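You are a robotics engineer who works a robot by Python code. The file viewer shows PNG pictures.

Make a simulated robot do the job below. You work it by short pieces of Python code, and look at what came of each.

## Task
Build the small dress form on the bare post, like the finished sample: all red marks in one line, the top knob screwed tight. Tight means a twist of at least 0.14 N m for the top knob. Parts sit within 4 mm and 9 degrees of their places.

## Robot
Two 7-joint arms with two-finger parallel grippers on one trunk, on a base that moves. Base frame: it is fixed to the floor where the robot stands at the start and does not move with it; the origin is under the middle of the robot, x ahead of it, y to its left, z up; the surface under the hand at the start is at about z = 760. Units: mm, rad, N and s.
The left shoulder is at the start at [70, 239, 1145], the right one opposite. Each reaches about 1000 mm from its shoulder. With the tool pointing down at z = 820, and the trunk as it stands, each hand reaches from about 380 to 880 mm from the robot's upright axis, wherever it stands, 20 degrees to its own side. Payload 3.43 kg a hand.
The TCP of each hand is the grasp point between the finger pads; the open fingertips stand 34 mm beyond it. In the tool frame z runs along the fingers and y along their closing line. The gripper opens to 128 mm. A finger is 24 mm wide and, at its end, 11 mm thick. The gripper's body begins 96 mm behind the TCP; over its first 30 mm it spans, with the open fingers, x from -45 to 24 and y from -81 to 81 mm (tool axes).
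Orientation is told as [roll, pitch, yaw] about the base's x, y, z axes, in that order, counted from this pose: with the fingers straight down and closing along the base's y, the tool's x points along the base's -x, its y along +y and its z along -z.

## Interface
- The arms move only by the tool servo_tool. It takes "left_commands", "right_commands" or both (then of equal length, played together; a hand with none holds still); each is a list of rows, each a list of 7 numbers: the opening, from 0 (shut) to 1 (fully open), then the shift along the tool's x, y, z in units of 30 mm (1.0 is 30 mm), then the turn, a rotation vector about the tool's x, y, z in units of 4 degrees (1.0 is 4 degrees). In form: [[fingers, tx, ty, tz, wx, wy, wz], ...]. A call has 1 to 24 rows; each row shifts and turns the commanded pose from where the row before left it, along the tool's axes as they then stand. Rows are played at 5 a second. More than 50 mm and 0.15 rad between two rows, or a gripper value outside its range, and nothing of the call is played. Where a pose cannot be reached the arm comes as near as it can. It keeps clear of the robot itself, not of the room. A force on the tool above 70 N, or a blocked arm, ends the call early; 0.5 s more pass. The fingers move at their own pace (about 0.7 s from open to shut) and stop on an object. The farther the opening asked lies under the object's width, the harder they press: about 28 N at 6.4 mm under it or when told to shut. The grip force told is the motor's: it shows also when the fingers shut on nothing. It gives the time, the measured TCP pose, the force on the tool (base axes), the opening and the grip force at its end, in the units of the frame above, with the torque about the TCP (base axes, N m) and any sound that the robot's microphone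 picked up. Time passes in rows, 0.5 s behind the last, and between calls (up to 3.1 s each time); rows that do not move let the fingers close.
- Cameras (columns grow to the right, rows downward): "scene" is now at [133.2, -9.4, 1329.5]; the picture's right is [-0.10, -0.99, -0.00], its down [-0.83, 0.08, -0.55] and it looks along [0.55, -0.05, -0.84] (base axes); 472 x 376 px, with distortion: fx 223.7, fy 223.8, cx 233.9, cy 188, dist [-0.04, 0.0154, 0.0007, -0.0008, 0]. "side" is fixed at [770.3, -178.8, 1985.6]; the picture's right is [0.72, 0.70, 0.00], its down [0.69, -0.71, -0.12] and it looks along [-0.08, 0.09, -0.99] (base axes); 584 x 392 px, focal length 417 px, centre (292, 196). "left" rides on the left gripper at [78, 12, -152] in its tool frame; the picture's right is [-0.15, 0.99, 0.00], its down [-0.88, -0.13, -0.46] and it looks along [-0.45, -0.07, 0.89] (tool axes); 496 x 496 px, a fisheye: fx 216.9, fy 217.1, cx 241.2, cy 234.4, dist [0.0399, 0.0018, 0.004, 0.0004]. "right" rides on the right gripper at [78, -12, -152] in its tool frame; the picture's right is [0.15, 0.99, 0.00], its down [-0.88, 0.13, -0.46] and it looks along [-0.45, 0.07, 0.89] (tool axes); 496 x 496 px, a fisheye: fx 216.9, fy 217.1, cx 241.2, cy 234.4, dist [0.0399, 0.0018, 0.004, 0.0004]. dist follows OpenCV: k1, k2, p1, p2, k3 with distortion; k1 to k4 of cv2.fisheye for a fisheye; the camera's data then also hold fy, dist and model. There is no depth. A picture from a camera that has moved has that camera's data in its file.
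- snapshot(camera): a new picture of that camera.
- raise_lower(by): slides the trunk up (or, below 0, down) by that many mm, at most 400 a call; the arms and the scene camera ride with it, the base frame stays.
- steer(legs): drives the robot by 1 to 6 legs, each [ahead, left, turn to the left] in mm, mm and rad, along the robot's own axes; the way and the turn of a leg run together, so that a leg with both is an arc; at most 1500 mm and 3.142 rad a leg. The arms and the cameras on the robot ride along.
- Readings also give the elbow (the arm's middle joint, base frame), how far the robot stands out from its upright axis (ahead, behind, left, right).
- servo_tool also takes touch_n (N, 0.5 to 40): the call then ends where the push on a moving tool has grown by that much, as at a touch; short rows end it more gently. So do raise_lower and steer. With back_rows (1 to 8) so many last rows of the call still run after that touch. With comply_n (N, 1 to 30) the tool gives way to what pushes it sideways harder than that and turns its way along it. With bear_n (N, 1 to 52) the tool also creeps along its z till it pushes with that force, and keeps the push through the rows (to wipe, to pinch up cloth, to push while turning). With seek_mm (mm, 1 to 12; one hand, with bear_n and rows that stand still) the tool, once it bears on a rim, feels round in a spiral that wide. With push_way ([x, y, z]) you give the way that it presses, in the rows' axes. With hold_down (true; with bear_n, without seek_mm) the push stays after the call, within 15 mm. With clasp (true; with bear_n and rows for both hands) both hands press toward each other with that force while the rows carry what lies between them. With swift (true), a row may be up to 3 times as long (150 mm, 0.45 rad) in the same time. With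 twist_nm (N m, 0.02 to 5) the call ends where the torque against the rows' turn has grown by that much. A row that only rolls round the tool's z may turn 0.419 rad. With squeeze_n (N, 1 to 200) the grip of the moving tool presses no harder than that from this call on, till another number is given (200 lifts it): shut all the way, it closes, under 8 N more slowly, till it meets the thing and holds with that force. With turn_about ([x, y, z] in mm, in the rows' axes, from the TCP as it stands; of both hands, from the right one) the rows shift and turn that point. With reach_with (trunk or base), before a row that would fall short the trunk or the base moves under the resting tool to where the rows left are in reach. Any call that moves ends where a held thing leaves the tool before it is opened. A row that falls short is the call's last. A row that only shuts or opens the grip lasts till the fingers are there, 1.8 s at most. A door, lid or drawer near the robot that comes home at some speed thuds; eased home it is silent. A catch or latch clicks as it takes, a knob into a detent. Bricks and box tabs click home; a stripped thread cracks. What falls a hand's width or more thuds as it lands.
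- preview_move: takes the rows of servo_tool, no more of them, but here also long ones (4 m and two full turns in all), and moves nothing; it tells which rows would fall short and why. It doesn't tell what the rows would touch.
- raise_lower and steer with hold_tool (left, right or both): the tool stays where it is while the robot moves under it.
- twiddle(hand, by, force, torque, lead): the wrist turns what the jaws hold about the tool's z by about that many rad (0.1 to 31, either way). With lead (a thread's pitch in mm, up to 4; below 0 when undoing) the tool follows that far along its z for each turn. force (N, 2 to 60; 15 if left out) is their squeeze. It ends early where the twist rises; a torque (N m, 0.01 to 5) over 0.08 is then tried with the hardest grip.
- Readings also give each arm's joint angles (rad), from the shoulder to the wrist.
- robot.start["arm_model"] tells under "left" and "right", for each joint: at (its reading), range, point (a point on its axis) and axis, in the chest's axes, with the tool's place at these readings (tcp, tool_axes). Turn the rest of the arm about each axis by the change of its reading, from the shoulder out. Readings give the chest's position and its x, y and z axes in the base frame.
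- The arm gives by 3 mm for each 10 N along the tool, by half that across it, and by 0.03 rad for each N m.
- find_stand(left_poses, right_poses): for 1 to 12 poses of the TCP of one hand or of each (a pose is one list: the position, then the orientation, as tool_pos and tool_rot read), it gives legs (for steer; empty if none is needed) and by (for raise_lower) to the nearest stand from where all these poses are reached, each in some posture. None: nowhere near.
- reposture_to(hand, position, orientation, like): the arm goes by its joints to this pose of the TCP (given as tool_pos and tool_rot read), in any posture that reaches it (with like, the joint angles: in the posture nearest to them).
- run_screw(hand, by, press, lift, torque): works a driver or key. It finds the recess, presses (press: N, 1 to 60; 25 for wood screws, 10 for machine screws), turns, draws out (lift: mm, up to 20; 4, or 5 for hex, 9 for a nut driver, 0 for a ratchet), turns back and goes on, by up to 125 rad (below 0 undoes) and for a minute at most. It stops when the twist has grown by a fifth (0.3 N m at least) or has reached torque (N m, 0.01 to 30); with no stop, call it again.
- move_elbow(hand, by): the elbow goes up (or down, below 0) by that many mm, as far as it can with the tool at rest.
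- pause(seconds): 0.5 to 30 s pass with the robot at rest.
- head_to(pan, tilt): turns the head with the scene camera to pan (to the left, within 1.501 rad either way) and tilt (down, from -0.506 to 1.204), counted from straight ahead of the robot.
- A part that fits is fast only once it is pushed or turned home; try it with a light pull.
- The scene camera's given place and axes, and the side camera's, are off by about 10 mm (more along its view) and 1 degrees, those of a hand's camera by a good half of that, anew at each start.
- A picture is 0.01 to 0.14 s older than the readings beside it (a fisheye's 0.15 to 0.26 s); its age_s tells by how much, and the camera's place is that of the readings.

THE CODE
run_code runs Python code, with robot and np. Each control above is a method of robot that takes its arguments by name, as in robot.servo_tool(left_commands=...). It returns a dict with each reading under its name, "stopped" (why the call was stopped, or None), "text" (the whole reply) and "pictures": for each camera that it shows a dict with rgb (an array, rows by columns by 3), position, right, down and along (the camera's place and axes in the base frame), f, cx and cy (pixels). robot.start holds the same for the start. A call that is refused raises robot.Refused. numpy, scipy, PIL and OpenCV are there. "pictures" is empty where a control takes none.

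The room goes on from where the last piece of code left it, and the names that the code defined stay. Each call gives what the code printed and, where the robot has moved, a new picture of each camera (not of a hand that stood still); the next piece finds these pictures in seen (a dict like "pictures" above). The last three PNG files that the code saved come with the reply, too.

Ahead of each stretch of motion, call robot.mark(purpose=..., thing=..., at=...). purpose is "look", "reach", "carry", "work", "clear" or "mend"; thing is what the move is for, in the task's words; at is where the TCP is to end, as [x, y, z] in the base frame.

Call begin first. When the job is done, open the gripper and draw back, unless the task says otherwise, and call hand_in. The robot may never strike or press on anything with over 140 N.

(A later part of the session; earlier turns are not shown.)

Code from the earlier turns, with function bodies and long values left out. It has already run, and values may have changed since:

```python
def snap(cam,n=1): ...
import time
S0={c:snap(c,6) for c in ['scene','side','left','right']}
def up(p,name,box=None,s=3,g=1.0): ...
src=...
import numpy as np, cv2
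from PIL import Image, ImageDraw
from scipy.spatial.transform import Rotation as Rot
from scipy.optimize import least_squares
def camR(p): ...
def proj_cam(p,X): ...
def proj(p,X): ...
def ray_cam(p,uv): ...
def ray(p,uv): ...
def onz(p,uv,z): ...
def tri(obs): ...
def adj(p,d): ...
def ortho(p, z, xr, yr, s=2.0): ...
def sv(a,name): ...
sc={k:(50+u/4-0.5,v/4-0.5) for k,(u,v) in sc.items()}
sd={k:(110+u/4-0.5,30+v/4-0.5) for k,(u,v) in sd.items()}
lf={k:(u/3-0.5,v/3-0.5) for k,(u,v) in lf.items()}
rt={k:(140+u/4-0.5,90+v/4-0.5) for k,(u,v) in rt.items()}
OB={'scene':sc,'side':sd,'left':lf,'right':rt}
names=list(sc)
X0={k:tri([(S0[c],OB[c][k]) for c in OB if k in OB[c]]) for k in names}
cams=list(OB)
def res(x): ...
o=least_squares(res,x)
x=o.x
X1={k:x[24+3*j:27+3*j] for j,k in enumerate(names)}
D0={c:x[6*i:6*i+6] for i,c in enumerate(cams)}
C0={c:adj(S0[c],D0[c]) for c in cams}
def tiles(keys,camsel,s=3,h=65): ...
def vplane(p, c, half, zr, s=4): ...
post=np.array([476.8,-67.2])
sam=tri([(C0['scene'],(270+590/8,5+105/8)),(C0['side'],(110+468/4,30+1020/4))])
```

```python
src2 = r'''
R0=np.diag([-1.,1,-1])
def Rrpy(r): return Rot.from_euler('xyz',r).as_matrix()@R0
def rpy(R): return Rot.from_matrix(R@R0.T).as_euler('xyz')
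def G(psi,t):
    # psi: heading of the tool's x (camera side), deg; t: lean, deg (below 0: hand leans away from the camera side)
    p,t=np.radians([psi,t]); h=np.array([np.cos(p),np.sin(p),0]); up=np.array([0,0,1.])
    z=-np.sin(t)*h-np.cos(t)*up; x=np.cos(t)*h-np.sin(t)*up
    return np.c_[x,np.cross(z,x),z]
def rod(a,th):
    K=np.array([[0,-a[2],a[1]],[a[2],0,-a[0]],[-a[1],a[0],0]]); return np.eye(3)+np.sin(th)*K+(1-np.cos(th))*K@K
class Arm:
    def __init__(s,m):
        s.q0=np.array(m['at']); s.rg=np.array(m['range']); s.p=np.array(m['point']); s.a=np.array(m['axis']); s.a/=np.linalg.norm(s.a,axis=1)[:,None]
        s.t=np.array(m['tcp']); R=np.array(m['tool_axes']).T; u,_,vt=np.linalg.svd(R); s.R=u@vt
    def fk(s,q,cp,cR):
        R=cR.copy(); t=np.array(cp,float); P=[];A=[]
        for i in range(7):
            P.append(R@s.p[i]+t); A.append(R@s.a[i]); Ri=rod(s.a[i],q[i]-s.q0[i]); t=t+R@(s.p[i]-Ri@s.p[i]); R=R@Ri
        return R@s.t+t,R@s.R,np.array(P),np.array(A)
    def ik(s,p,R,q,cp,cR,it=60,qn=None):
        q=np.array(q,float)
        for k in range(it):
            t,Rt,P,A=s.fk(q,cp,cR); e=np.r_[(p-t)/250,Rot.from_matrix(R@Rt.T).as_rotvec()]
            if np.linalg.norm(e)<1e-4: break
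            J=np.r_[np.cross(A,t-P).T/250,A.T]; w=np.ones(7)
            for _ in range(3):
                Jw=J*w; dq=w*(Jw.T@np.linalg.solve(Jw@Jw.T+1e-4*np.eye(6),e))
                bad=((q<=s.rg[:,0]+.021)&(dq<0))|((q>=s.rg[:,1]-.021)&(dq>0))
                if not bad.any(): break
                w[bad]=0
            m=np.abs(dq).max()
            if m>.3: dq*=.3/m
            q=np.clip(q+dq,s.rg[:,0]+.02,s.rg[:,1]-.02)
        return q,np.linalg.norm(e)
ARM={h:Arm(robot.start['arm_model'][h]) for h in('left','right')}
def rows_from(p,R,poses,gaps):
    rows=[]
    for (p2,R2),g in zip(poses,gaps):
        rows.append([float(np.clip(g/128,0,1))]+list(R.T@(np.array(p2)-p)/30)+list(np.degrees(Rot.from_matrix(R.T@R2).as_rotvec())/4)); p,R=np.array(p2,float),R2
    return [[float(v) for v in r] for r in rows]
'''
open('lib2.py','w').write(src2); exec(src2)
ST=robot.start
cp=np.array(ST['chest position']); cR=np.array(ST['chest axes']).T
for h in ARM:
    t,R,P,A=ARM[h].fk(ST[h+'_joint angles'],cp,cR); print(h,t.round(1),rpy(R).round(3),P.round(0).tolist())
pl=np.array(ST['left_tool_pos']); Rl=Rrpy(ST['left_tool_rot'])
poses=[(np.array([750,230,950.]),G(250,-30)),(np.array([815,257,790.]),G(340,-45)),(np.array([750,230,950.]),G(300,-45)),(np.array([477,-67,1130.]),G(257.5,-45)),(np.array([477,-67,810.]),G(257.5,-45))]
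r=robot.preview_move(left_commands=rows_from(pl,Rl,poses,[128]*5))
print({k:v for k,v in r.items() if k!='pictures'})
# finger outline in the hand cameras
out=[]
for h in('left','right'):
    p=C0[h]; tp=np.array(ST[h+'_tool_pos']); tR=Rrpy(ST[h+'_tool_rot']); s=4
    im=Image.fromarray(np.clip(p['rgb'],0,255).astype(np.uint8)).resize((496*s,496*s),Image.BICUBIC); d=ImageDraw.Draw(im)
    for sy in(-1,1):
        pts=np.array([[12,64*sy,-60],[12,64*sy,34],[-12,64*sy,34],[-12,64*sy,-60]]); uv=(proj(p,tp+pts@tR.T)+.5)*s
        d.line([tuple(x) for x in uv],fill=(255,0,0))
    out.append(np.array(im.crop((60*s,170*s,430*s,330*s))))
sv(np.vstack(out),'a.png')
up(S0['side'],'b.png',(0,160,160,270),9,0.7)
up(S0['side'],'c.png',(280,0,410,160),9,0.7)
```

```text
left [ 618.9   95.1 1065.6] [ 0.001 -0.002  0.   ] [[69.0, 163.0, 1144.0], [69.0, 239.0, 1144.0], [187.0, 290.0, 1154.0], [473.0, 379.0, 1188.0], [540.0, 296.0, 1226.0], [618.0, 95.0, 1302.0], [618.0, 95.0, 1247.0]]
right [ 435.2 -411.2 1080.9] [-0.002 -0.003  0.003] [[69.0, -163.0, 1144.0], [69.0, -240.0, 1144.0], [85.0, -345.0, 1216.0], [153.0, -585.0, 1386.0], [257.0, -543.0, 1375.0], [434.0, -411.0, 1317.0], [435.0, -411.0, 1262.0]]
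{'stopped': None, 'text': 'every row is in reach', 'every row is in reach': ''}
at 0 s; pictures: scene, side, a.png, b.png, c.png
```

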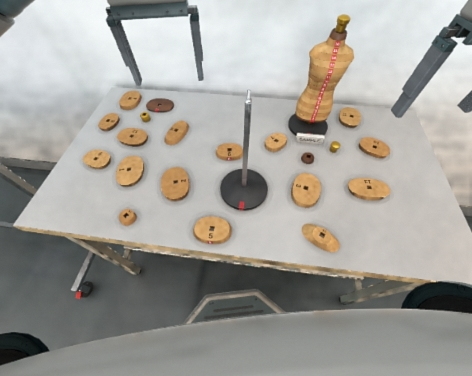

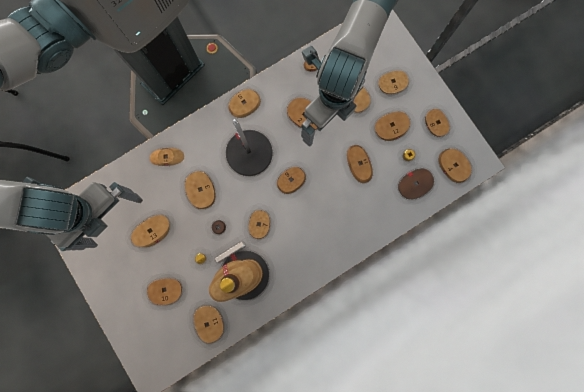

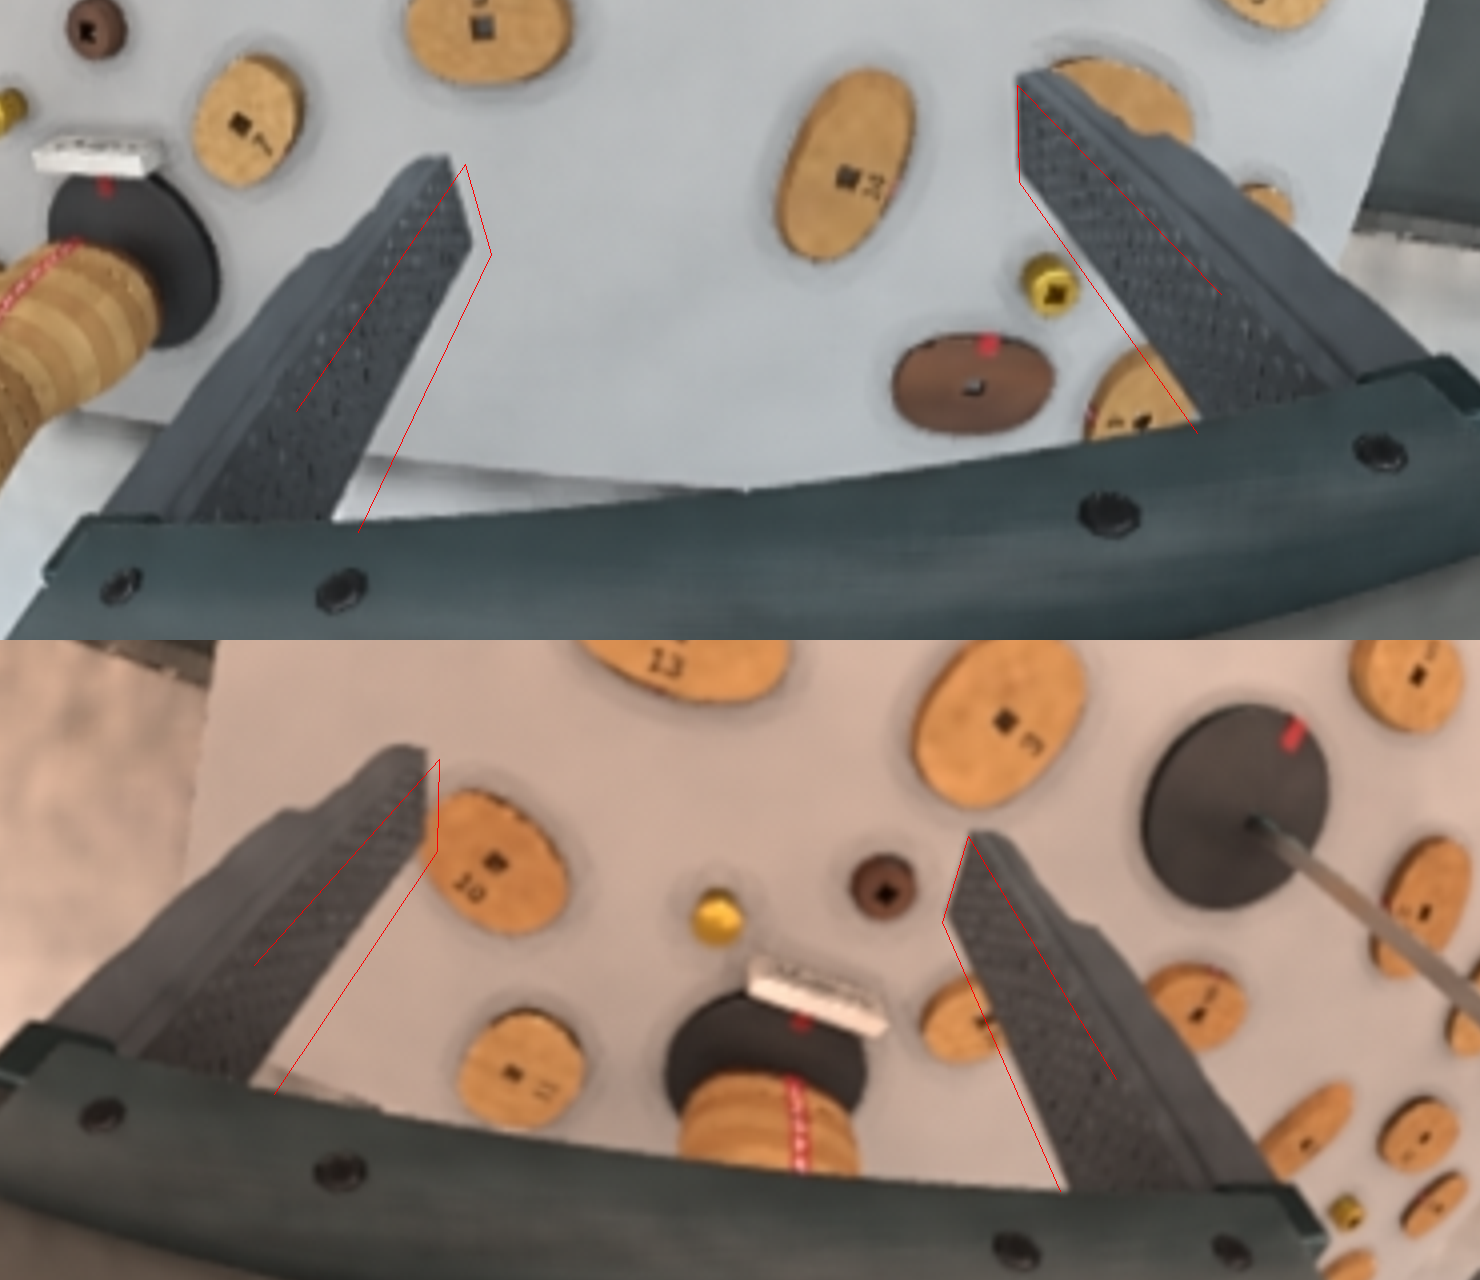

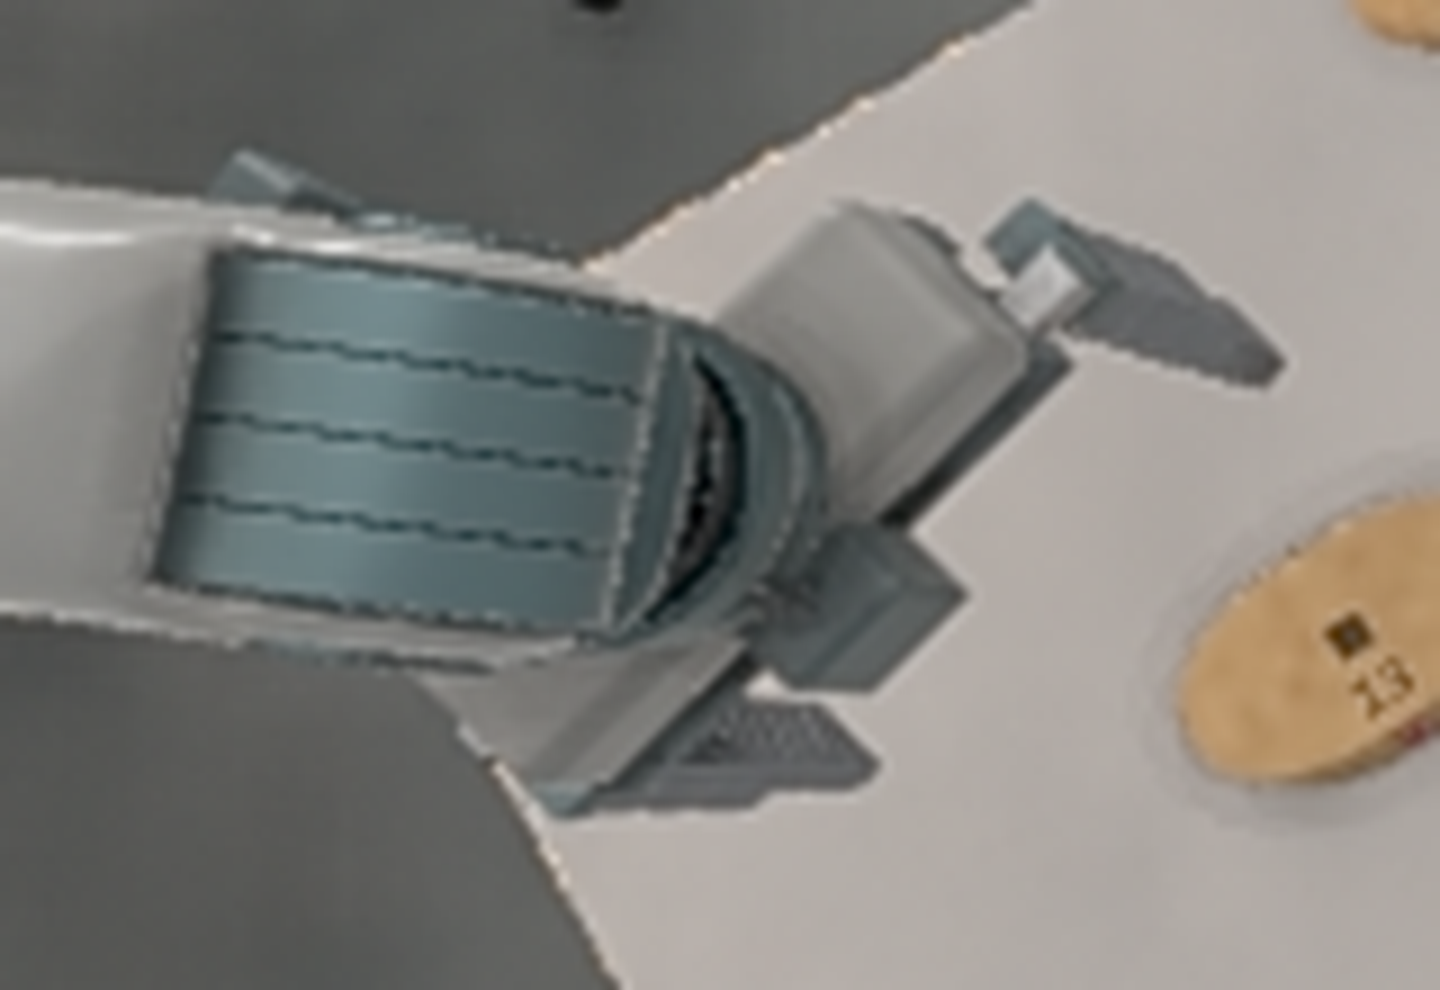

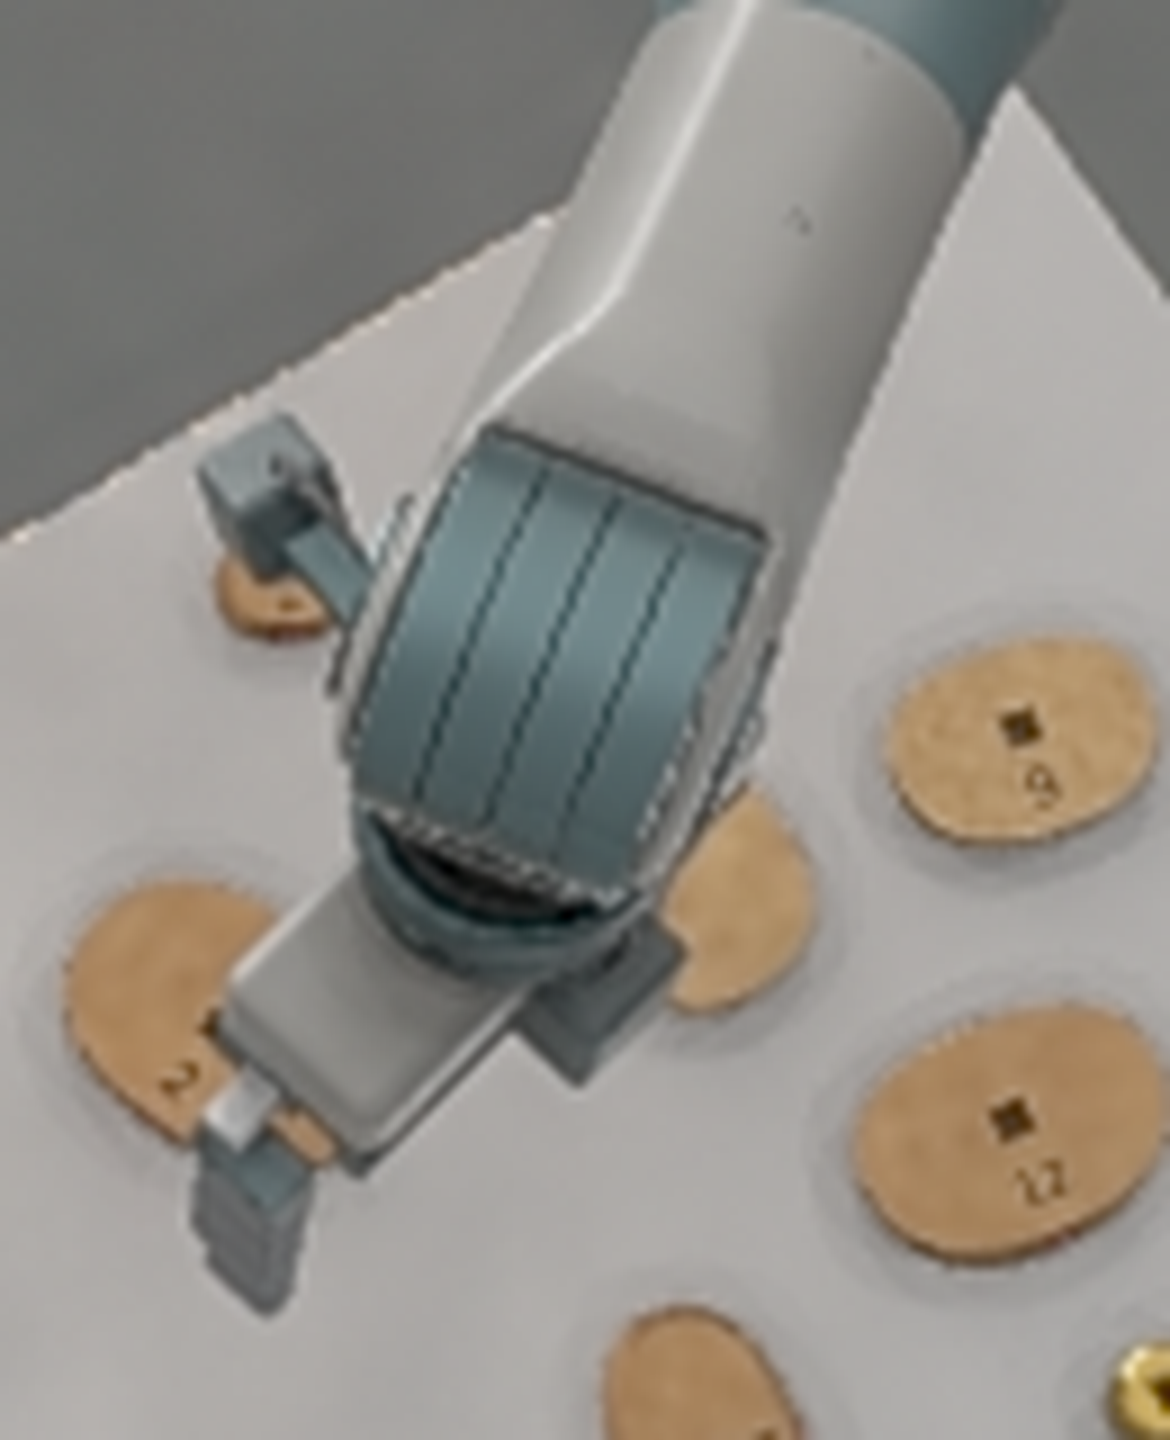

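```python
MK={'plate':166,'collar':-20,'1':86,'2':-86,'3':65,'4':-102,'5':168,'6':174,'7':38,'8':-112,'9':-30,'10':-40,'11':66,'12':-23,'13':-10,'14':67,'15':-42,'16':-40,'cap':45}
MP=167.5
def wrap(a): return (a+180)%360-180
def tcp_for(pt,R,t):
    # TCP such that the lowest fingertip corner (mid between fingers) is at pt
    c=np.array([12*np.sign(t) if abs(t)>1 else 0,0,34.]); return np.array(pt)-R@c
def segd(a,b,c,d):
    s=np.linspace(0,1,15)[:,None]; P=a+(b-a)*s; u=d-c; t=np.clip(((P-c)@u)/(u@u),0,1)[:,None]; return np.linalg.norm(P-(c+t*u),axis=1).min()
PA,PB=np.array([477,-67,760.]),np.array([477,-67,1088.]); SA,SB=np.array([722,-332,760.]),np.array([722,-332,1030.]); SC=np.array([722,-332,1098.])
def clear(h,q,cp_=None):
    t,R,P,A=ARM[h].fk(q,cp if cp_ is None else cp_,cR)
    segs=[(P[1],P[3],60),(P[3],P[5],52),(P[5],t-R[:,2]*130,42)]
    dp=min(segd(a,b,PA,PB)-r-8 for a,b,r in segs); ds=min(min(segd(a,b,SA,SB)-r-60,segd(a,b,SA,SC)-r-20) for a,b,r in segs)
    return dp,ds,P[3]
rng=np.random.default_rng(0)
def sols(h,p,R,n=14,cp_=None):
    A=ARM[h]; out=[]
    for i in range(n):
        q=A.q0.copy() if i==0 else np.r_[rng.uniform(0,2),rng.uniform(.2,1.6),rng.uniform(-1.8,1.8),rng.uniform(.5,2),rng.uniform(-2.5,2.5),rng.uniform(-1.8,1.8),rng.uniform(-2.5,2.5)]
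        q,e=A.ik(p,R,q,cp if cp_ is None else cp_,cR,it=50)
        if e<1e-3: out.append(q)
    return out
def marg(h,q): A=ARM[h]; return np.minimum(q-A.rg[:,0],A.rg[:,1]-q).min()
t0=time.time()
for h in('left','right'):
  for phi in (77.5,167.5,-102.5):
    for t in(-45,35):
        psi=phi+180 if t<0 else phi; R=G(psi,t); txt=[]
        for z in(1100,800):
            s=sols(h,tcp_for([477,-67,z],R,t),R)
            if s:
                q=max(s,key=lambda q:marg(h,q)); txt.append(f"n{len(s)} m{marg(h,q):.2f} q{np.round(q,1).tolist()} cl{np.round(clear(h,q)[0])}")
            else: txt.append('--')
        print(h,phi,t,txt)
print(time.time()-t0)
```

```text
left 77.5 -45 ['n8 m0.57 q[1.5, 0.4, -1.0, 1.9, -1.2, 1.3, -0.2] cl124.0', 'n9 m0.56 q[1.0, 0.5, -1.2, 2.0, -1.6, 1.1, -0.5] cl57.0']
left 77.5 35 ['n5 m0.61 q[1.7, 0.4, -1.3, 1.9, 2.0, -1.3, -0.3] cl125.0', 'n7 m0.54 q[1.4, 0.5, -1.7, 2.0, 1.6, -0.8, -0.4] cl34.0']
left 167.5 -45 ['n3 m0.03 q[1.8, 0.1, -1.2, 2.3, -1.9, 2.0, 1.8] cl124.0', 'n10 m0.21 q[1.7, -0.1, -2.2, 2.3, 0.6, -1.5, -0.7] cl57.0']
left 167.5 35 ['n3 m0.25 q[1.9, 0.2, -1.3, 2.2, 1.4, -1.8, 1.8] cl125.0', 'n8 m0.25 q[1.3, 0.1, -1.7, 2.2, -2.5, 1.8, -1.3] cl34.0']
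left -102.5 -45 ['n3 m0.04 q[2.3, -0.3, -1.9, 1.4, 2.1, -2.0, -0.3] cl124.0', 'n2 m0.02 q[1.5, -0.3, -1.9, 1.4, 1.6, -2.0, -0.0] cl-35.0']
left -102.5 35 ['n4 m0.17 q[2.3, -0.2, -1.9, 1.5, 2.2, -1.8, 2.8] cl125.0', 'n4 m0.15 q[1.6, -0.3, -1.9, 1.5, -1.5, 1.8, -0.0] cl-40.0']
right 77.5 -45 ['n6 m0.07 q[2.4, -0.1, -2.2, 1.6, -0.7, 1.8, 2.9] cl124.0', 'n6 m0.10 q[1.6, -0.0, -2.0, 1.6, 1.8, -1.9, 0.3] cl-32.0']
right 77.5 35 ['n4 m0.04 q[2.4, -0.0, -2.2, 1.7, 2.4, -1.7, 3.0] cl125.0', 'n3 m0.10 q[1.5, 0.1, -1.8, 1.7, -1.5, 1.9, 0.3] cl-33.0']
right 167.5 -45 ['n3 m0.04 q[2.0, 0.3, -1.4, 2.4, -1.7, 2.0, 2.2] cl124.0', 'n7 m0.10 q[0.0, -0.3, -0.6, 2.4, -0.8, -1.8, -2.8] cl57.0']
right 167.5 35 ['n4 m0.04 q[2.9, 0.0, -2.4, 2.3, 1.9, -0.7, 1.9] cl125.0', 'n11 m0.13 q[1.5, 0.3, -1.9, 2.4, 0.8, -1.8, 2.4] cl34.0']
right -102.5 -45 ['n8 m0.27 q[1.5, 0.8, -0.9, 2.2, -1.3, 1.3, 0.1] cl124.0', 'n9 m0.26 q[1.0, 0.9, -1.3, 2.3, -1.9, 0.8, -0.1] cl57.0']
right -102.5 35 ['n11 m0.33 q[2.2, 0.8, -1.8, 2.2, 2.1, -0.9, -0.1] cl125.0', 'n8 m0.26 q[1.0, 0.8, -1.2, 2.3, 1.2, -1.2, -0.0] cl34.0']
6.035196781158447
at 0 s; pictures: none, as the robot has not moved
```

```python
t0=time.time()
for k in ['collar','plate']+[str(i) for i in range(1,13)]:
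    for h,dphi in(('left',-90),('right',90)):
        phis=[MK[k]+dphi] if k!='collar' else [MK[k]+90*i for i in range(4)]
        for phi in phis:
          for t in(-45,35):
            psi=phi+180 if t<0 else phi; R=G(psi,t); p=tcp_for([X1[k][0],X1[k][1],764],R,t)
            if np.linalg.norm(p-R[:,2]*236-ARM[h].fk(ARM[h].q0,cp,cR)[2][1])>790: continue
            s=sols(h,p,R,n=20)
            txt=[]
            for sg in(1,-1):
                ss=[q for q in s if q[5]*sg>0]
                if ss:
                    q=max(ss,key=lambda q:marg(h,q)); c=clear(h,q); txt.append(f"m{marg(h,q):.2f} q{np.round(q,1).tolist()} cl{c[0]:.0f},{c[1]:.0f}")
            print(k,h,int(wrap(phi)),t,txt)
print(time.time()-t0)
```

```text
collar left 160 -45 ['m0.62 q[1.1, 0.7, -1.3, 1.5, -2.2, 0.8, 0.5] cl364,523', 'm0.64 q[1.5, 0.7, -1.9, 1.5, 0.9, -0.5, -2.3] cl364,523']
collar left 160 35 ['m0.23 q[1.2, 0.7, -1.3, 1.3, -2.1, 0.9, -2.8] cl369,516', 'm0.99 q[1.1, 0.7, -1.1, 1.3, 1.0, -1.0, 0.3] cl369,516']
collar left -110 -45 ['m0.50 q[1.5, 0.1, -2.0, 0.8, -2.1, 1.5, 2.1] cl221,307', 'm0.46 q[1.5, 0.1, -2.1, 0.8, 1.2, -1.5, -1.1] cl219,307']
collar left -110 35 ['m0.56 q[1.5, 0.2, -2.0, 0.8, -1.9, 1.4, -1.2] cl249,343', 'm0.45 q[1.4, 0.2, -1.7, 0.8, 0.9, -1.6, 1.9] cl251,343']
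collar right -110 -45 []
1 left -4 -45 ['m0.09 q[1.4, 0.4, -1.9, 0.9, -1.1, 1.9, -2.7] cl348,488', 'm0.18 q[1.6, 0.3, -2.4, 0.9, 2.4, -1.7, 0.3] cl340,488']
1 left -4 35 ['m0.23 q[1.5, 0.5, -1.8, 1.2, -1.2, 1.8, 0.6] cl337,489', 'm0.02 q[1.3, 0.6, -1.4, 1.2, 1.7, -2.0, -2.5] cl337,489']
1 right 176 -45 []
1 right 176 35 []
2 left -176 -45 ['m0.04 q[1.3, 0.5, -2.0, 2.4, -2.8, 1.8, 2.0] cl153,452', 'm0.09 q[1.1, 0.6, -1.8, 2.4, 0.3, -1.8, -1.3] cl153,452']
2 left -176 35 ['m0.14 q[1.4, 0.6, -1.9, 2.4, -2.6, 1.6, -1.1] cl148,440', 'm0.07 q[0.8, 0.5, -1.2, 2.4, 0.4, -1.9, 1.4] cl148,440']
2 right 4 -45 ['m0.08 q[1.3, -0.3, -1.6, 0.5, -1.1, 1.9, -2.3] cl-52,250', 'm0.06 q[1.4, -0.3, -2.1, 0.5, 2.5, -1.8, 0.7] cl-47,256']
2 right 4 35 ['m0.24 q[1.3, -0.2, -1.6, 0.9, -1.2, 1.8, 1.0] cl-22,196', 'm0.23 q[1.4, -0.2, -1.7, 0.9, 2.0, -1.7, -2.1] cl-21,195']
3 left -25 35 []
3 right 155 -45 []
3 right 155 35 []
4 left 168 -45 ['m0.77 q[1.1, 0.5, -1.1, 0.8, -2.1, 0.7, 0.0] cl386,591', 'm0.42 q[1.0, 0.0, 0.5, 0.8, 0.1, -1.1, 2.5] cl264,537']
4 left 168 35 ['m0.35 q[1.4, -0.0, 1.8, 0.5, 1.9, 0.9, 2.3] cl249,508', 'm0.46 q[1.2, 0.1, 0.3, 0.5, 0.1, -1.1, -0.5] cl292,552']
5 left 78 -45 ['m0.19 q[0.8, 0.8, -1.3, 2.3, -1.8, 1.0, -0.5] cl177,479', 'm0.19 q[1.3, 0.8, -1.8, 2.3, 1.4, -0.6, 2.8] cl177,479']
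5 left 78 35 ['m0.14 q[0.5, 0.6, -0.8, 2.4, -1.9, 1.5, 2.7] cl159,464', 'm0.14 q[1.2, 0.8, -1.6, 2.4, 1.2, -0.9, -0.2] cl159,464']
5 right -102 -45 ['m0.03 q[0.4, 0.5, -0.9, 2.5, -2.4, 1.4, 0.0] cl93,327', 'm0.03 q[1.2, 0.7, -1.8, 2.5, 0.5, -0.9, -2.4] cl93,235']
5 right -102 35 ['m0.04 q[1.7, 0.3, -2.3, 2.5, -2.8, 0.8, -1.8] cl89,157', 'm0.04 q[1.3, 0.5, -1.9, 2.5, 0.7, -1.0, 0.8] cl89,177']
6 left 84 -45 ['m0.85 q[1.0, 0.4, -1.2, 1.5, -1.5, 1.1, -0.9] cl157,308', 'm0.77 q[1.2, 0.5, -1.5, 1.5, 1.9, -0.9, 2.2] cl157,308']
6 left 84 35 ['m0.61 q[1.4, 0.4, -1.7, 1.5, -1.3, 0.9, 2.4] cl141,286', 'm0.63 q[1.0, 0.3, -1.0, 1.5, 1.4, -1.4, -0.7] cl141,286']
6 right -96 -45 ['m0.84 q[0.9, 0.6, -1.0, 1.7, -1.7, 1.1, -0.7] cl106,51', 'm0.63 q[1.5, 0.6, -1.9, 1.7, 2.1, -0.5, 2.3] cl106,49']
6 right -96 35 ['m0.45 q[0.8, 0.5, -0.8, 1.7, -1.9, 1.4, 2.6] cl98,75', 'm0.83 q[1.3, 0.6, -1.6, 1.7, 1.6, -0.9, -0.5] cl98,65']
7 right 128 -45 ['m0.33 q[1.7, 0.3, -2.2, 1.8, -2.1, 1.6, 2.6] cl-5,136', 'm0.18 q[1.4, 0.4, -1.9, 1.8, 0.8, -1.8, -0.7] cl-5,125']
7 right 128 35 ['m0.11 q[1.2, 0.5, -1.5, 1.8, -2.4, 1.9, -1.0] cl23,125', 'm0.22 q[1.4, 0.5, -1.7, 1.8, 0.9, -1.8, 2.3] cl23,118']
8 left 158 -45 ['m0.96 q[1.3, 0.9, -1.6, 1.3, -1.7, 0.5, 0.1] cl443,662', 'm0.46 q[0.8, 0.1, 0.6, 1.3, 0.3, -1.5, 2.3] cl294,581']
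8 left 158 35 ['m0.27 q[0.8, 0.4, -0.1, 1.2, -2.5, 1.4, 2.7] cl402,653', 'm1.18 q[1.2, 0.8, -1.4, 1.2, 1.4, -0.8, -0.0] cl439,653']
9 left -120 -45 ['m0.18 q[0.4, 0.1, -0.1, 1.9, 2.5, 1.8, 0.8] cl248,483', 'm0.29 q[1.5, 0.8, -1.9, 1.9, 0.7, -1.7, -0.8] cl251,483']
9 left -120 35 ['m0.30 q[1.3, 0.8, -1.6, 1.8, -2.4, 1.7, -1.1] cl286,509', 'm0.38 q[1.7, 0.7, -2.2, 1.8, 1.0, -1.4, 2.3] cl287,509']
10 right 50 -45 ['m0.22 q[0.9, -0.2, 0.8, 1.2, 1.6, 1.7, 1.4] cl63,-60', 'm0.25 q[1.6, 0.7, -2.2, 1.2, 1.5, -1.8, -0.4] cl306,-60']
10 right 50 35 ['m0.04 q[0.8, -0.0, 0.6, 1.3, 2.0, 2.0, -1.8] cl117,-24', 'm0.22 q[1.0, -0.2, 0.9, 1.3, -1.4, -1.7, 1.3] cl60,-26']
11 right 156 -45 ['m0.30 q[1.5, 1.0, -1.9, 1.7, -2.6, 0.9, 1.6] cl314,48', 'm0.85 q[1.2, 1.0, -1.5, 1.7, 0.5, -1.0, -1.8] cl314,48']
11 right 156 35 ['m0.56 q[1.6, 1.0, -2.0, 1.6, -2.2, 0.9, -1.8] cl339,46', 'm0.95 q[1.3, 1.0, -1.6, 1.6, 0.9, -1.0, 1.2] cl339,46']
12 left -113 -45 ['m0.42 q[1.6, 0.4, -2.1, 1.4, -2.1, 1.6, 2.4] cl199,348', 'm0.17 q[0.7, -0.1, -0.2, 1.4, -0.7, -1.8, -2.0] cl168,348']
12 left -113 35 ['m0.27 q[1.3, 0.5, -1.6, 1.4, -2.3, 1.7, -1.0] cl235,380', 'm0.33 q[1.4, 0.5, -1.7, 1.4, 1.0, -1.7, 2.2] cl235,380']
10.19154953956604
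at 0 s; pictures: none, as the robot has not moved
```

```python
def best(h,p,R,cp_,n=16):
    s=sols(h,p,R,n=n,cp_=cp_); txt=[]
    for sg in(1,-1):
        ss=[q for q in s if q[5]*sg>0]
        if ss:
            q=max(ss,key=lambda q:marg(h,q)); c=clear(h,q,cp_); txt.append(f"m{marg(h,q):.2f} q{np.round(q,1).tolist()} cl{c[0]:.0f},{c[1]:.0f}")
    return txt
for dz in(0,100,200,300):
    c_=cp+[0,0,dz]; print('--- trunk',dz)
    for nm,h,pt,phi,t in [('platepick','left',[896,211,764],166,-43),('top','left',[477,-67,1100],167.5,-43),('seat','left',[477,-67,812],167.5,-43),('1','left',[578,279,764],-4,-43),('2','left',[515,131,764],184,-43),('3','right',[452,-246,764],155,-43),('9','left',[636,394,764],-120,-28),('7','right',[647,-199,764],128,-28),('Lseat','left',[477,-67,812],77.5,-43),('Rseat','right',[477,-67,850],-102.5,-43)]:
        R=G(phi+180,t); print(nm,best(h,tcp_for(pt,R,t),R,c_))
R=G(346,-43)
poses=[(np.array([750,200,950.]),G(265,-25)),(tcp_for([896,211,764],R,-43),R),(tcp_for([700,100,1000],R,-43),R),(tcp_for([477,-67,1100],R,-43),R),(tcp_for([477,-67,950],R,-43),R),(tcp_for([477,-67,812],R,-43),R)]
print(robot.preview_move(left_commands=rows_from(pl,Rl,poses,[128]*6))['text'])
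R=G(256,-43)
print(robot.find_stand(left_poses=[list(tcp_for([896,211,764],R,-43))+list(rpy(R)),list(tcp_for([477,-67,812],R,-43))+list(rpy(R)),list(tcp_for([477,-67,1100],R,-43))+list(rpy(R))]))
```

```text
--- trunk 0
platepick ['m0.52 q[1.1, 0.5, -1.1, 1.1, -2.3, 0.9, 0.4] cl339,471', 'm0.28 q[1.1, 0.5, -1.1, 1.1, 0.8, -0.9, -2.7] cl339,471']
top ['m0.25 q[2.5, 0.1, -1.9, 2.3, -1.7, 1.1, 2.0] cl124,389', 'm0.25 q[2.2, 0.2, -1.6, 2.3, 1.4, -1.5, -1.2] cl124,389']
seat ['m0.03 q[0.3, -0.2, -0.9, 2.3, 2.8, 2.0, 0.4] cl53,347', 'm0.21 q[1.5, 0.1, -2.0, 2.3, 0.6, -1.7, -1.0] cl53,347']
1 ['m0.22 q[1.5, 0.4, -2.1, 1.0, -1.0, 1.8, -2.7] cl345,488', 'm0.17 q[1.6, 0.3, -2.4, 1.0, 2.4, -1.7, 0.3] cl345,488']
2 ['m0.09 q[0.0, -0.1, -0.4, 2.4, 2.8, 1.8, 0.2] cl152,449', 'm0.10 q[1.1, 0.6, -1.7, 2.4, 0.3, -1.8, -1.3] cl152,449']
3 []
9 ['m0.12 q[0.6, -0.1, 0.3, 1.8, 2.5, 1.9, 0.5] cl230,521', 'm0.29 q[1.2, 0.9, -1.4, 1.8, 0.8, -1.7, -1.2] cl314,530']
7 ['m0.42 q[1.5, 0.5, -1.9, 1.8, -2.1, 1.6, 2.3] cl46,106', 'm0.13 q[1.2, 0.5, -1.4, 1.8, 0.8, -1.9, -1.1] cl46,115']
Lseat ['m0.54 q[1.1, 0.5, -1.3, 2.0, -1.6, 1.1, -0.5] cl53,326', 'm0.35 q[1.1, 0.5, -1.3, 2.0, 1.5, -1.1, 2.7] cl53,326']
Rseat ['m0.21 q[0.6, 0.6, -0.6, 2.3, -1.9, 1.5, -0.2] cl53,187', 'm0.17 q[0.5, 0.3, -0.3, 2.3, 1.2, -1.8, 2.8] cl53,187']
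--- trunk 100
platepick ['m0.48 q[1.0, 0.4, -1.0, 0.9, -2.4, 0.7, 0.3] cl328,471', 'm0.44 q[1.2, 0.4, -1.6, 0.9, 1.0, -0.5, -2.6] cl337,471']
top ['m0.10 q[1.7, 0.1, -1.4, 2.4, -2.1, 1.9, 1.9] cl124,389', 'm0.06 q[1.6, 0.1, -1.4, 2.4, 1.0, -1.9, -1.2] cl124,389']
seat ['m0.10 q[-0.1, -0.3, -0.6, 2.2, 2.6, 1.5, 0.1] cl53,347', 'm0.35 q[1.5, -0.0, -2.2, 2.2, 0.5, -1.6, -0.9] cl53,347']
1 ['m0.11 q[1.2, -0.3, 1.6, 0.7, 1.4, 1.9, 2.6] cl148,431', 'm0.28 q[1.4, 0.3, -2.1, 0.7, 2.1, -1.7, 0.3] cl337,488']
2 ['m0.08 q[-0.2, -0.3, -0.1, 2.2, 2.8, 1.3, -0.0] cl152,449', 'm0.28 q[0.9, 0.6, -1.8, 2.2, 0.1, -1.7, -1.4] cl152,449']
3 ['m0.15 q[-0.3, -0.1, -0.2, 2.4, 2.7, 1.4, 0.4] cl130,284', 'm0.14 q[1.4, 0.5, -2.4, 2.4, 0.3, -1.8, -0.5] cl130,194']
9 ['m0.57 q[1.3, 0.8, -1.8, 1.7, -2.3, 1.4, 2.1] cl314,530', 'm0.35 q[0.9, 0.8, -1.1, 1.7, 0.6, -1.7, -1.3] cl314,530']
7 ['m0.22 q[0.9, 0.4, -1.3, 1.6, -2.6, 1.8, 2.0] cl45,117', 'm0.54 q[1.4, 0.4, -2.0, 1.6, 1.0, -1.4, -0.8] cl46,113']
Lseat ['m0.66 q[1.2, 0.5, -1.7, 1.8, -1.6, 0.7, -0.6] cl53,326']
Rseat ['m0.32 q[0.3, 0.5, -0.5, 2.2, -2.0, 1.4, -0.4] cl53,187', 'm0.04 q[1.4, 0.9, -2.0, 2.2, 1.0, -0.5, -3.0] cl53,187']
--- trunk 200
platepick ['m0.49 q[1.0, 0.2, -1.2, 0.5, -2.1, 0.4, 0.1] cl301,471', 'm0.21 q[1.1, -0.2, 2.0, 0.5, -0.8, -0.5, 1.8] cl195,456']
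top ['m0.05 q[1.4, 0.1, -1.6, 2.4, -2.4, 2.0, 1.9] cl124,389', 'm0.15 q[1.6, 0.1, -1.7, 2.4, 0.8, -1.8, -1.1] cl124,389']
seat ['m0.15 q[0.0, -0.0, -0.9, 2.0, 2.7, 1.3, 0.6] cl53,347', 'm0.53 q[0.2, 0.1, -1.1, 2.0, -0.3, -1.5, -2.2] cl53,347']
1 []
2 ['m0.02 q[0.1, 0.4, -0.8, 2.0, 2.8, 1.3, 1.0] cl152,449', 'm0.52 q[0.5, 0.6, -1.4, 2.0, -0.2, -1.4, -1.6] cl152,449']
3 ['m0.17 q[-0.3, -0.2, -0.0, 2.1, 2.7, 1.0, 0.4] cl130,284', 'm0.40 q[0.1, 0.6, -1.0, 2.1, -0.3, -1.6, -1.7] cl130,284']
9 ['m0.10 q[0.5, -0.3, 0.6, 1.5, 2.4, 1.3, 0.5] cl205,504', 'm0.65 q[1.0, 0.7, -1.6, 1.5, 0.7, -1.4, -1.1] cl314,530']
7 ['m0.38 q[1.0, 0.4, -1.6, 1.4, -2.5, 1.5, 2.1] cl46,117', 'm0.44 q[0.9, 0.4, -1.4, 1.4, 0.5, -1.6, -1.1] cl44,117']
Lseat ['m0.85 q[0.8, 0.4, -1.3, 1.7, -1.8, 0.9, -0.8] cl53,326', 'm0.77 q[0.6, 0.4, -1.0, 1.7, 1.3, -1.2, 2.2] cl53,326']
Rseat ['m0.49 q[0.5, 0.7, -1.0, 2.0, -2.0, 0.9, -0.4] cl53,187', 'm0.23 q[0.1, 0.0, -0.0, 2.0, 0.8, -1.8, 2.1] cl53,187']
--- trunk 300
platepick []
top ['m0.14 q[1.2, 0.1, -1.8, 2.3, -2.7, 1.9, 1.8] cl124,389', 'm0.22 q[1.7, -0.1, -2.2, 2.3, 0.7, -1.5, -0.8] cl124,389']
seat ['m0.21 q[-0.1, -0.0, -0.7, 1.7, 2.6, 1.0, 0.6] cl53,347', 'm0.62 q[0.4, 0.2, -1.5, 1.7, -0.3, -1.3, -1.8] cl53,347']
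1 []
2 ['m0.15 q[-0.2, 0.1, -0.4, 1.7, 2.7, 0.9, 0.7] cl152,449', 'm0.80 q[0.4, 0.5, -1.4, 1.7, -0.3, -1.2, -1.6] cl152,449']
3 ['m0.26 q[-0.2, 0.3, -0.6, 1.8, 2.6, 1.2, 1.3] cl130,284', 'm0.50 q[0.6, 0.6, -1.8, 1.8, -0.2, -1.5, -1.0] cl130,284']
9 ['m0.20 q[0.7, 0.6, -1.3, 1.2, -2.7, 1.2, 1.9] cl314,530', 'm0.81 q[0.8, 0.6, -1.4, 1.2, 0.5, -1.2, -1.2] cl314,530']
7 ['m0.10 q[0.4, -0.3, 0.2, 1.1, 2.4, 1.2, 1.0] cl-17,117', 'm0.63 q[0.7, 0.3, -1.3, 1.1, 0.3, -1.4, -1.2] cl39,117']
Lseat ['m0.77 q[0.7, 0.4, -1.3, 1.4, -1.7, 0.9, -1.1] cl53,326', 'm0.07 q[1.3, 0.2, -2.5, 1.4, -2.8, -0.2, 0.8] cl53,326']
Rseat ['m0.73 q[0.9, 0.7, -1.7, 1.8, -2.1, 0.4, -0.3] cl53,187', 'm0.73 q[0.1, 0.4, -0.4, 1.8, 1.0, -1.2, 2.2] cl53,187']
every row is in reach
{'stopped': None, 'text': 'legs: [[150.0, 300.0, 0.0], [0.0, 0.0, -0.524]]\nby: -100.0', 'legs': [[150.0, 300.0, 0.0], [0.0, 0.0, -0.524]], 'by': -100.0, 'pictures': {}}
at 0 s; pictures: scene, side
```

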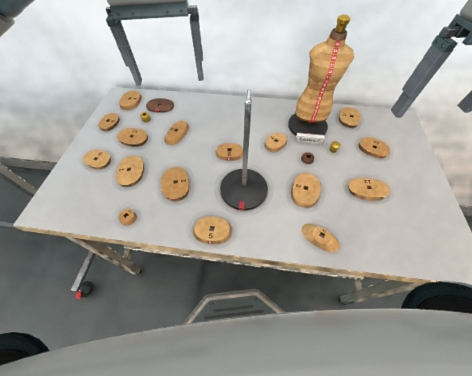

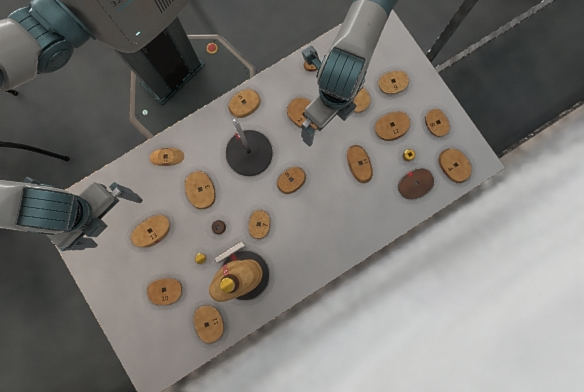

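```python
src3 = r'''
from scipy import ndimage as ndi
def patch(p,z,c,h,s):
    g=(np.arange(int(2*h*s))+.5)/s-h
    X,Y=np.meshgrid(c[0]-g,c[1]-g,indexing='ij'); uv=proj(p,np.c_[X.ravel(),Y.ravel(),np.full(X.size,z)]).astype(np.float32)
    a=cv2.remap(np.asarray(p['rgb']).astype(np.float32),uv[:,0].reshape(X.shape),uv[:,1].reshape(X.shape),cv2.INTER_CUBIC)
    return a,X,Y
TH=np.radians(np.arange(0,360,7.5)); UU=np.c_[np.cos(TH),np.sin(TH)]
def sil(p,z,c,h=80,s=2):
    a,X,Y=patch(p,z,c,h,s); ch=(a[...,0]-a[...,2])/(a[...,0]+a[...,2]+25)
    n=ch.shape[0]; r=np.hypot(X-c[0],Y-c[1]); w=np.percentile(ch[(r>9)&(r<15)],50); t=np.percentile(ch[r>.8*h],30)
    m=ndi.binary_fill_holes(ndi.binary_opening(ch>(w+t)/2,iterations=2)); L,_=ndi.label(m); ls=L[(r<14)&(L>0)]
    if len(ls)==0: return None
    m=L==np.bincount(ls).argmax(); P=np.c_[X[m],Y[m]]
    return (P@UU.T).max(0)+.25/s,m,a
def supp(c,yaw,a,b,off,pw):
    # b along the mark, a across; off: centre along the mark from the hole
    q=pw/(pw-1); d=TH-yaw
    return UU@c+off*np.cos(d)+((b*np.abs(np.cos(d)))**q+(a*np.abs(np.sin(d)))**q)**(1/q)
def holec(p,z,c,it=3,h=11):
    c=np.array(c[:2],float)
    for i in range(it):
        a,X,Y=patch(p,z,c,16,3); f=a[...,0]-a[...,2]; r=np.hypot(X-c[0],Y-c[1])
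        w=np.percentile(f[(r>11)&(r<14.5)],55); lo=np.percentile(f[r<h],8)
        al=np.clip(((w-f)/max(w-lo,1)-.25)/.45,0,1)*(r<h)
        if al.sum()<20: return None
        c=np.array([(al*X).sum(),(al*Y).sum()])/al.sum()
    return np.r_[c,z],al.sum()/9,(w-lo)/max(w,1)
'''
open('lib3.py','w').write(src3); exec(src3)
vis={'scene':[str(i) for i in range(1,17) if i!=6],'side':[str(i) for i in range(3,16)],'left':['1','2','5','6','7','9','14','16','15','13','10'],'right':['3','5','10','13','15','16','12']}
SO=[]
for c in vis:
    for k in vis[c]:
        s_=sil(C0[c],777.2,X1[k]); SO.append((c,int(k),s_[0]))
A0=np.array([54,58,58,56,52,47,43,41,43,46,49,52,55,60,54,22,20.]);B0=np.array([40,41,42,40,37,34,31,30,32,35,38,40,38,35,28,22,20.])
def unpack(x): return x[:17],x[17:34],x[34:51],x[51:99].reshape(16,3),x[99],x[100],x[101:105]
def res2(x):
    a,b,o,ps,pw,th,bias=unpack(x); r=[]
    for c,k,h in SO:
        C=C0[c]['position']; p=ps[k-1]; ht=supp(p[:2],p[2],a[k],b[k],o[k],pw); hb=supp(p[:2],p[2],a[k-1],b[k-1],o[k-1],pw)
        f=(C[2]-777.2)/(C[2]-777.2+th); hb=UU@C[:2]*(1-f)+hb*f
        r.append((np.maximum(ht,hb)+bias[cams.index(c)]-h)/1.0)
    r.append(((ps[:,:2]-np.array([X1[str(k)][:2] for k in range(1,17)]))/0.4).ravel()); r.append(bias/.1)
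    r.append((a-A0)/10); r.append((b-B0)/10); r.append(o/10)
    return np.concatenate(r)
x=np.r_[A0,B0,np.zeros(17),np.array([[X1[str(k)][0],X1[str(k)][1],np.radians(MK[str(k)])] for k in range(1,17)]).ravel(),2.3,15,np.zeros(4)]
o=least_squares(res2,x,loss='soft_l1',max_nfev=40); PA_,PB_,PO_,ps,PW,th,bias=unpack(o.x)
print('pw',PW,'th',th,bias,'rms',np.median(np.abs(o.fun)))
for k in range(17): print(k,round(2*PA_[k],1),round(2*PB_[k],1),round(PO_[k],1), (ps[k-1][:2].round(1),round(np.degrees(ps[k-1][2]),1)) if k else '')
```

```text
<string>:19: RuntimeWarning: invalid value encountered in power
pw 2.3207786034722875 th 13.938559990281254 [-0.21195559  0.19899262 -0.04696261  0.04712147] rms 0.4549239263602658
0 109.3 81.2 -0.9 
1 113.2 80.6 -2.3 (array([578.6, 279. ]), np.float64(87.0))
2 113.3 82.6 -2.7 (array([514.8, 131.3]), np.float64(-84.1))
3 109.0 79.5 -1.9 (array([ 452.3, -245.7]), np.float64(64.3))
4 101.1 74.8 -0.2 (array([942.5, 329.9]), np.float64(-100.4))
5 90.7 66.9 -0.1 (array([357. ,  31.9]), np.float64(168.4))
6 83.7 61.4 0.3 (array([623.9, -39. ]), np.float64(172.2))
7 81.3 58.6 1.0 (array([ 647.4, -199.1]), np.float64(37.9))
8 82.5 62.6 2.8 (array([819. , 391.2]), np.float64(-111.5))
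9 92.5 66.7 4.0 (array([634.9, 393.2]), np.float64(-27.4))
10 94.7 73.2 4.9 (array([ 584.3, -519.1]), np.float64(-40.1))
11 100.5 74.9 4.4 (array([ 740.3, -502.7]), np.float64(66.4))
12 107.0 74.1 1.9 (array([725.4, 290.9]), np.float64(-22.5))
13 119.1 65.3 0.2 (array([ 434. , -431.6]), np.float64(-11.7))
14 102.4 53.7 -2.4 (array([736.1, 138.5]), np.float64(63.0))
15 47.2 41.7 -1.8 (array([ 308.5, -249.1]), np.float64(-41.7))
16 38.3 37.2 -0.1 (array([419.7, 263.1]), np.float64(-39.4))
at 0 s; pictures: none, as the robot has not moved
```

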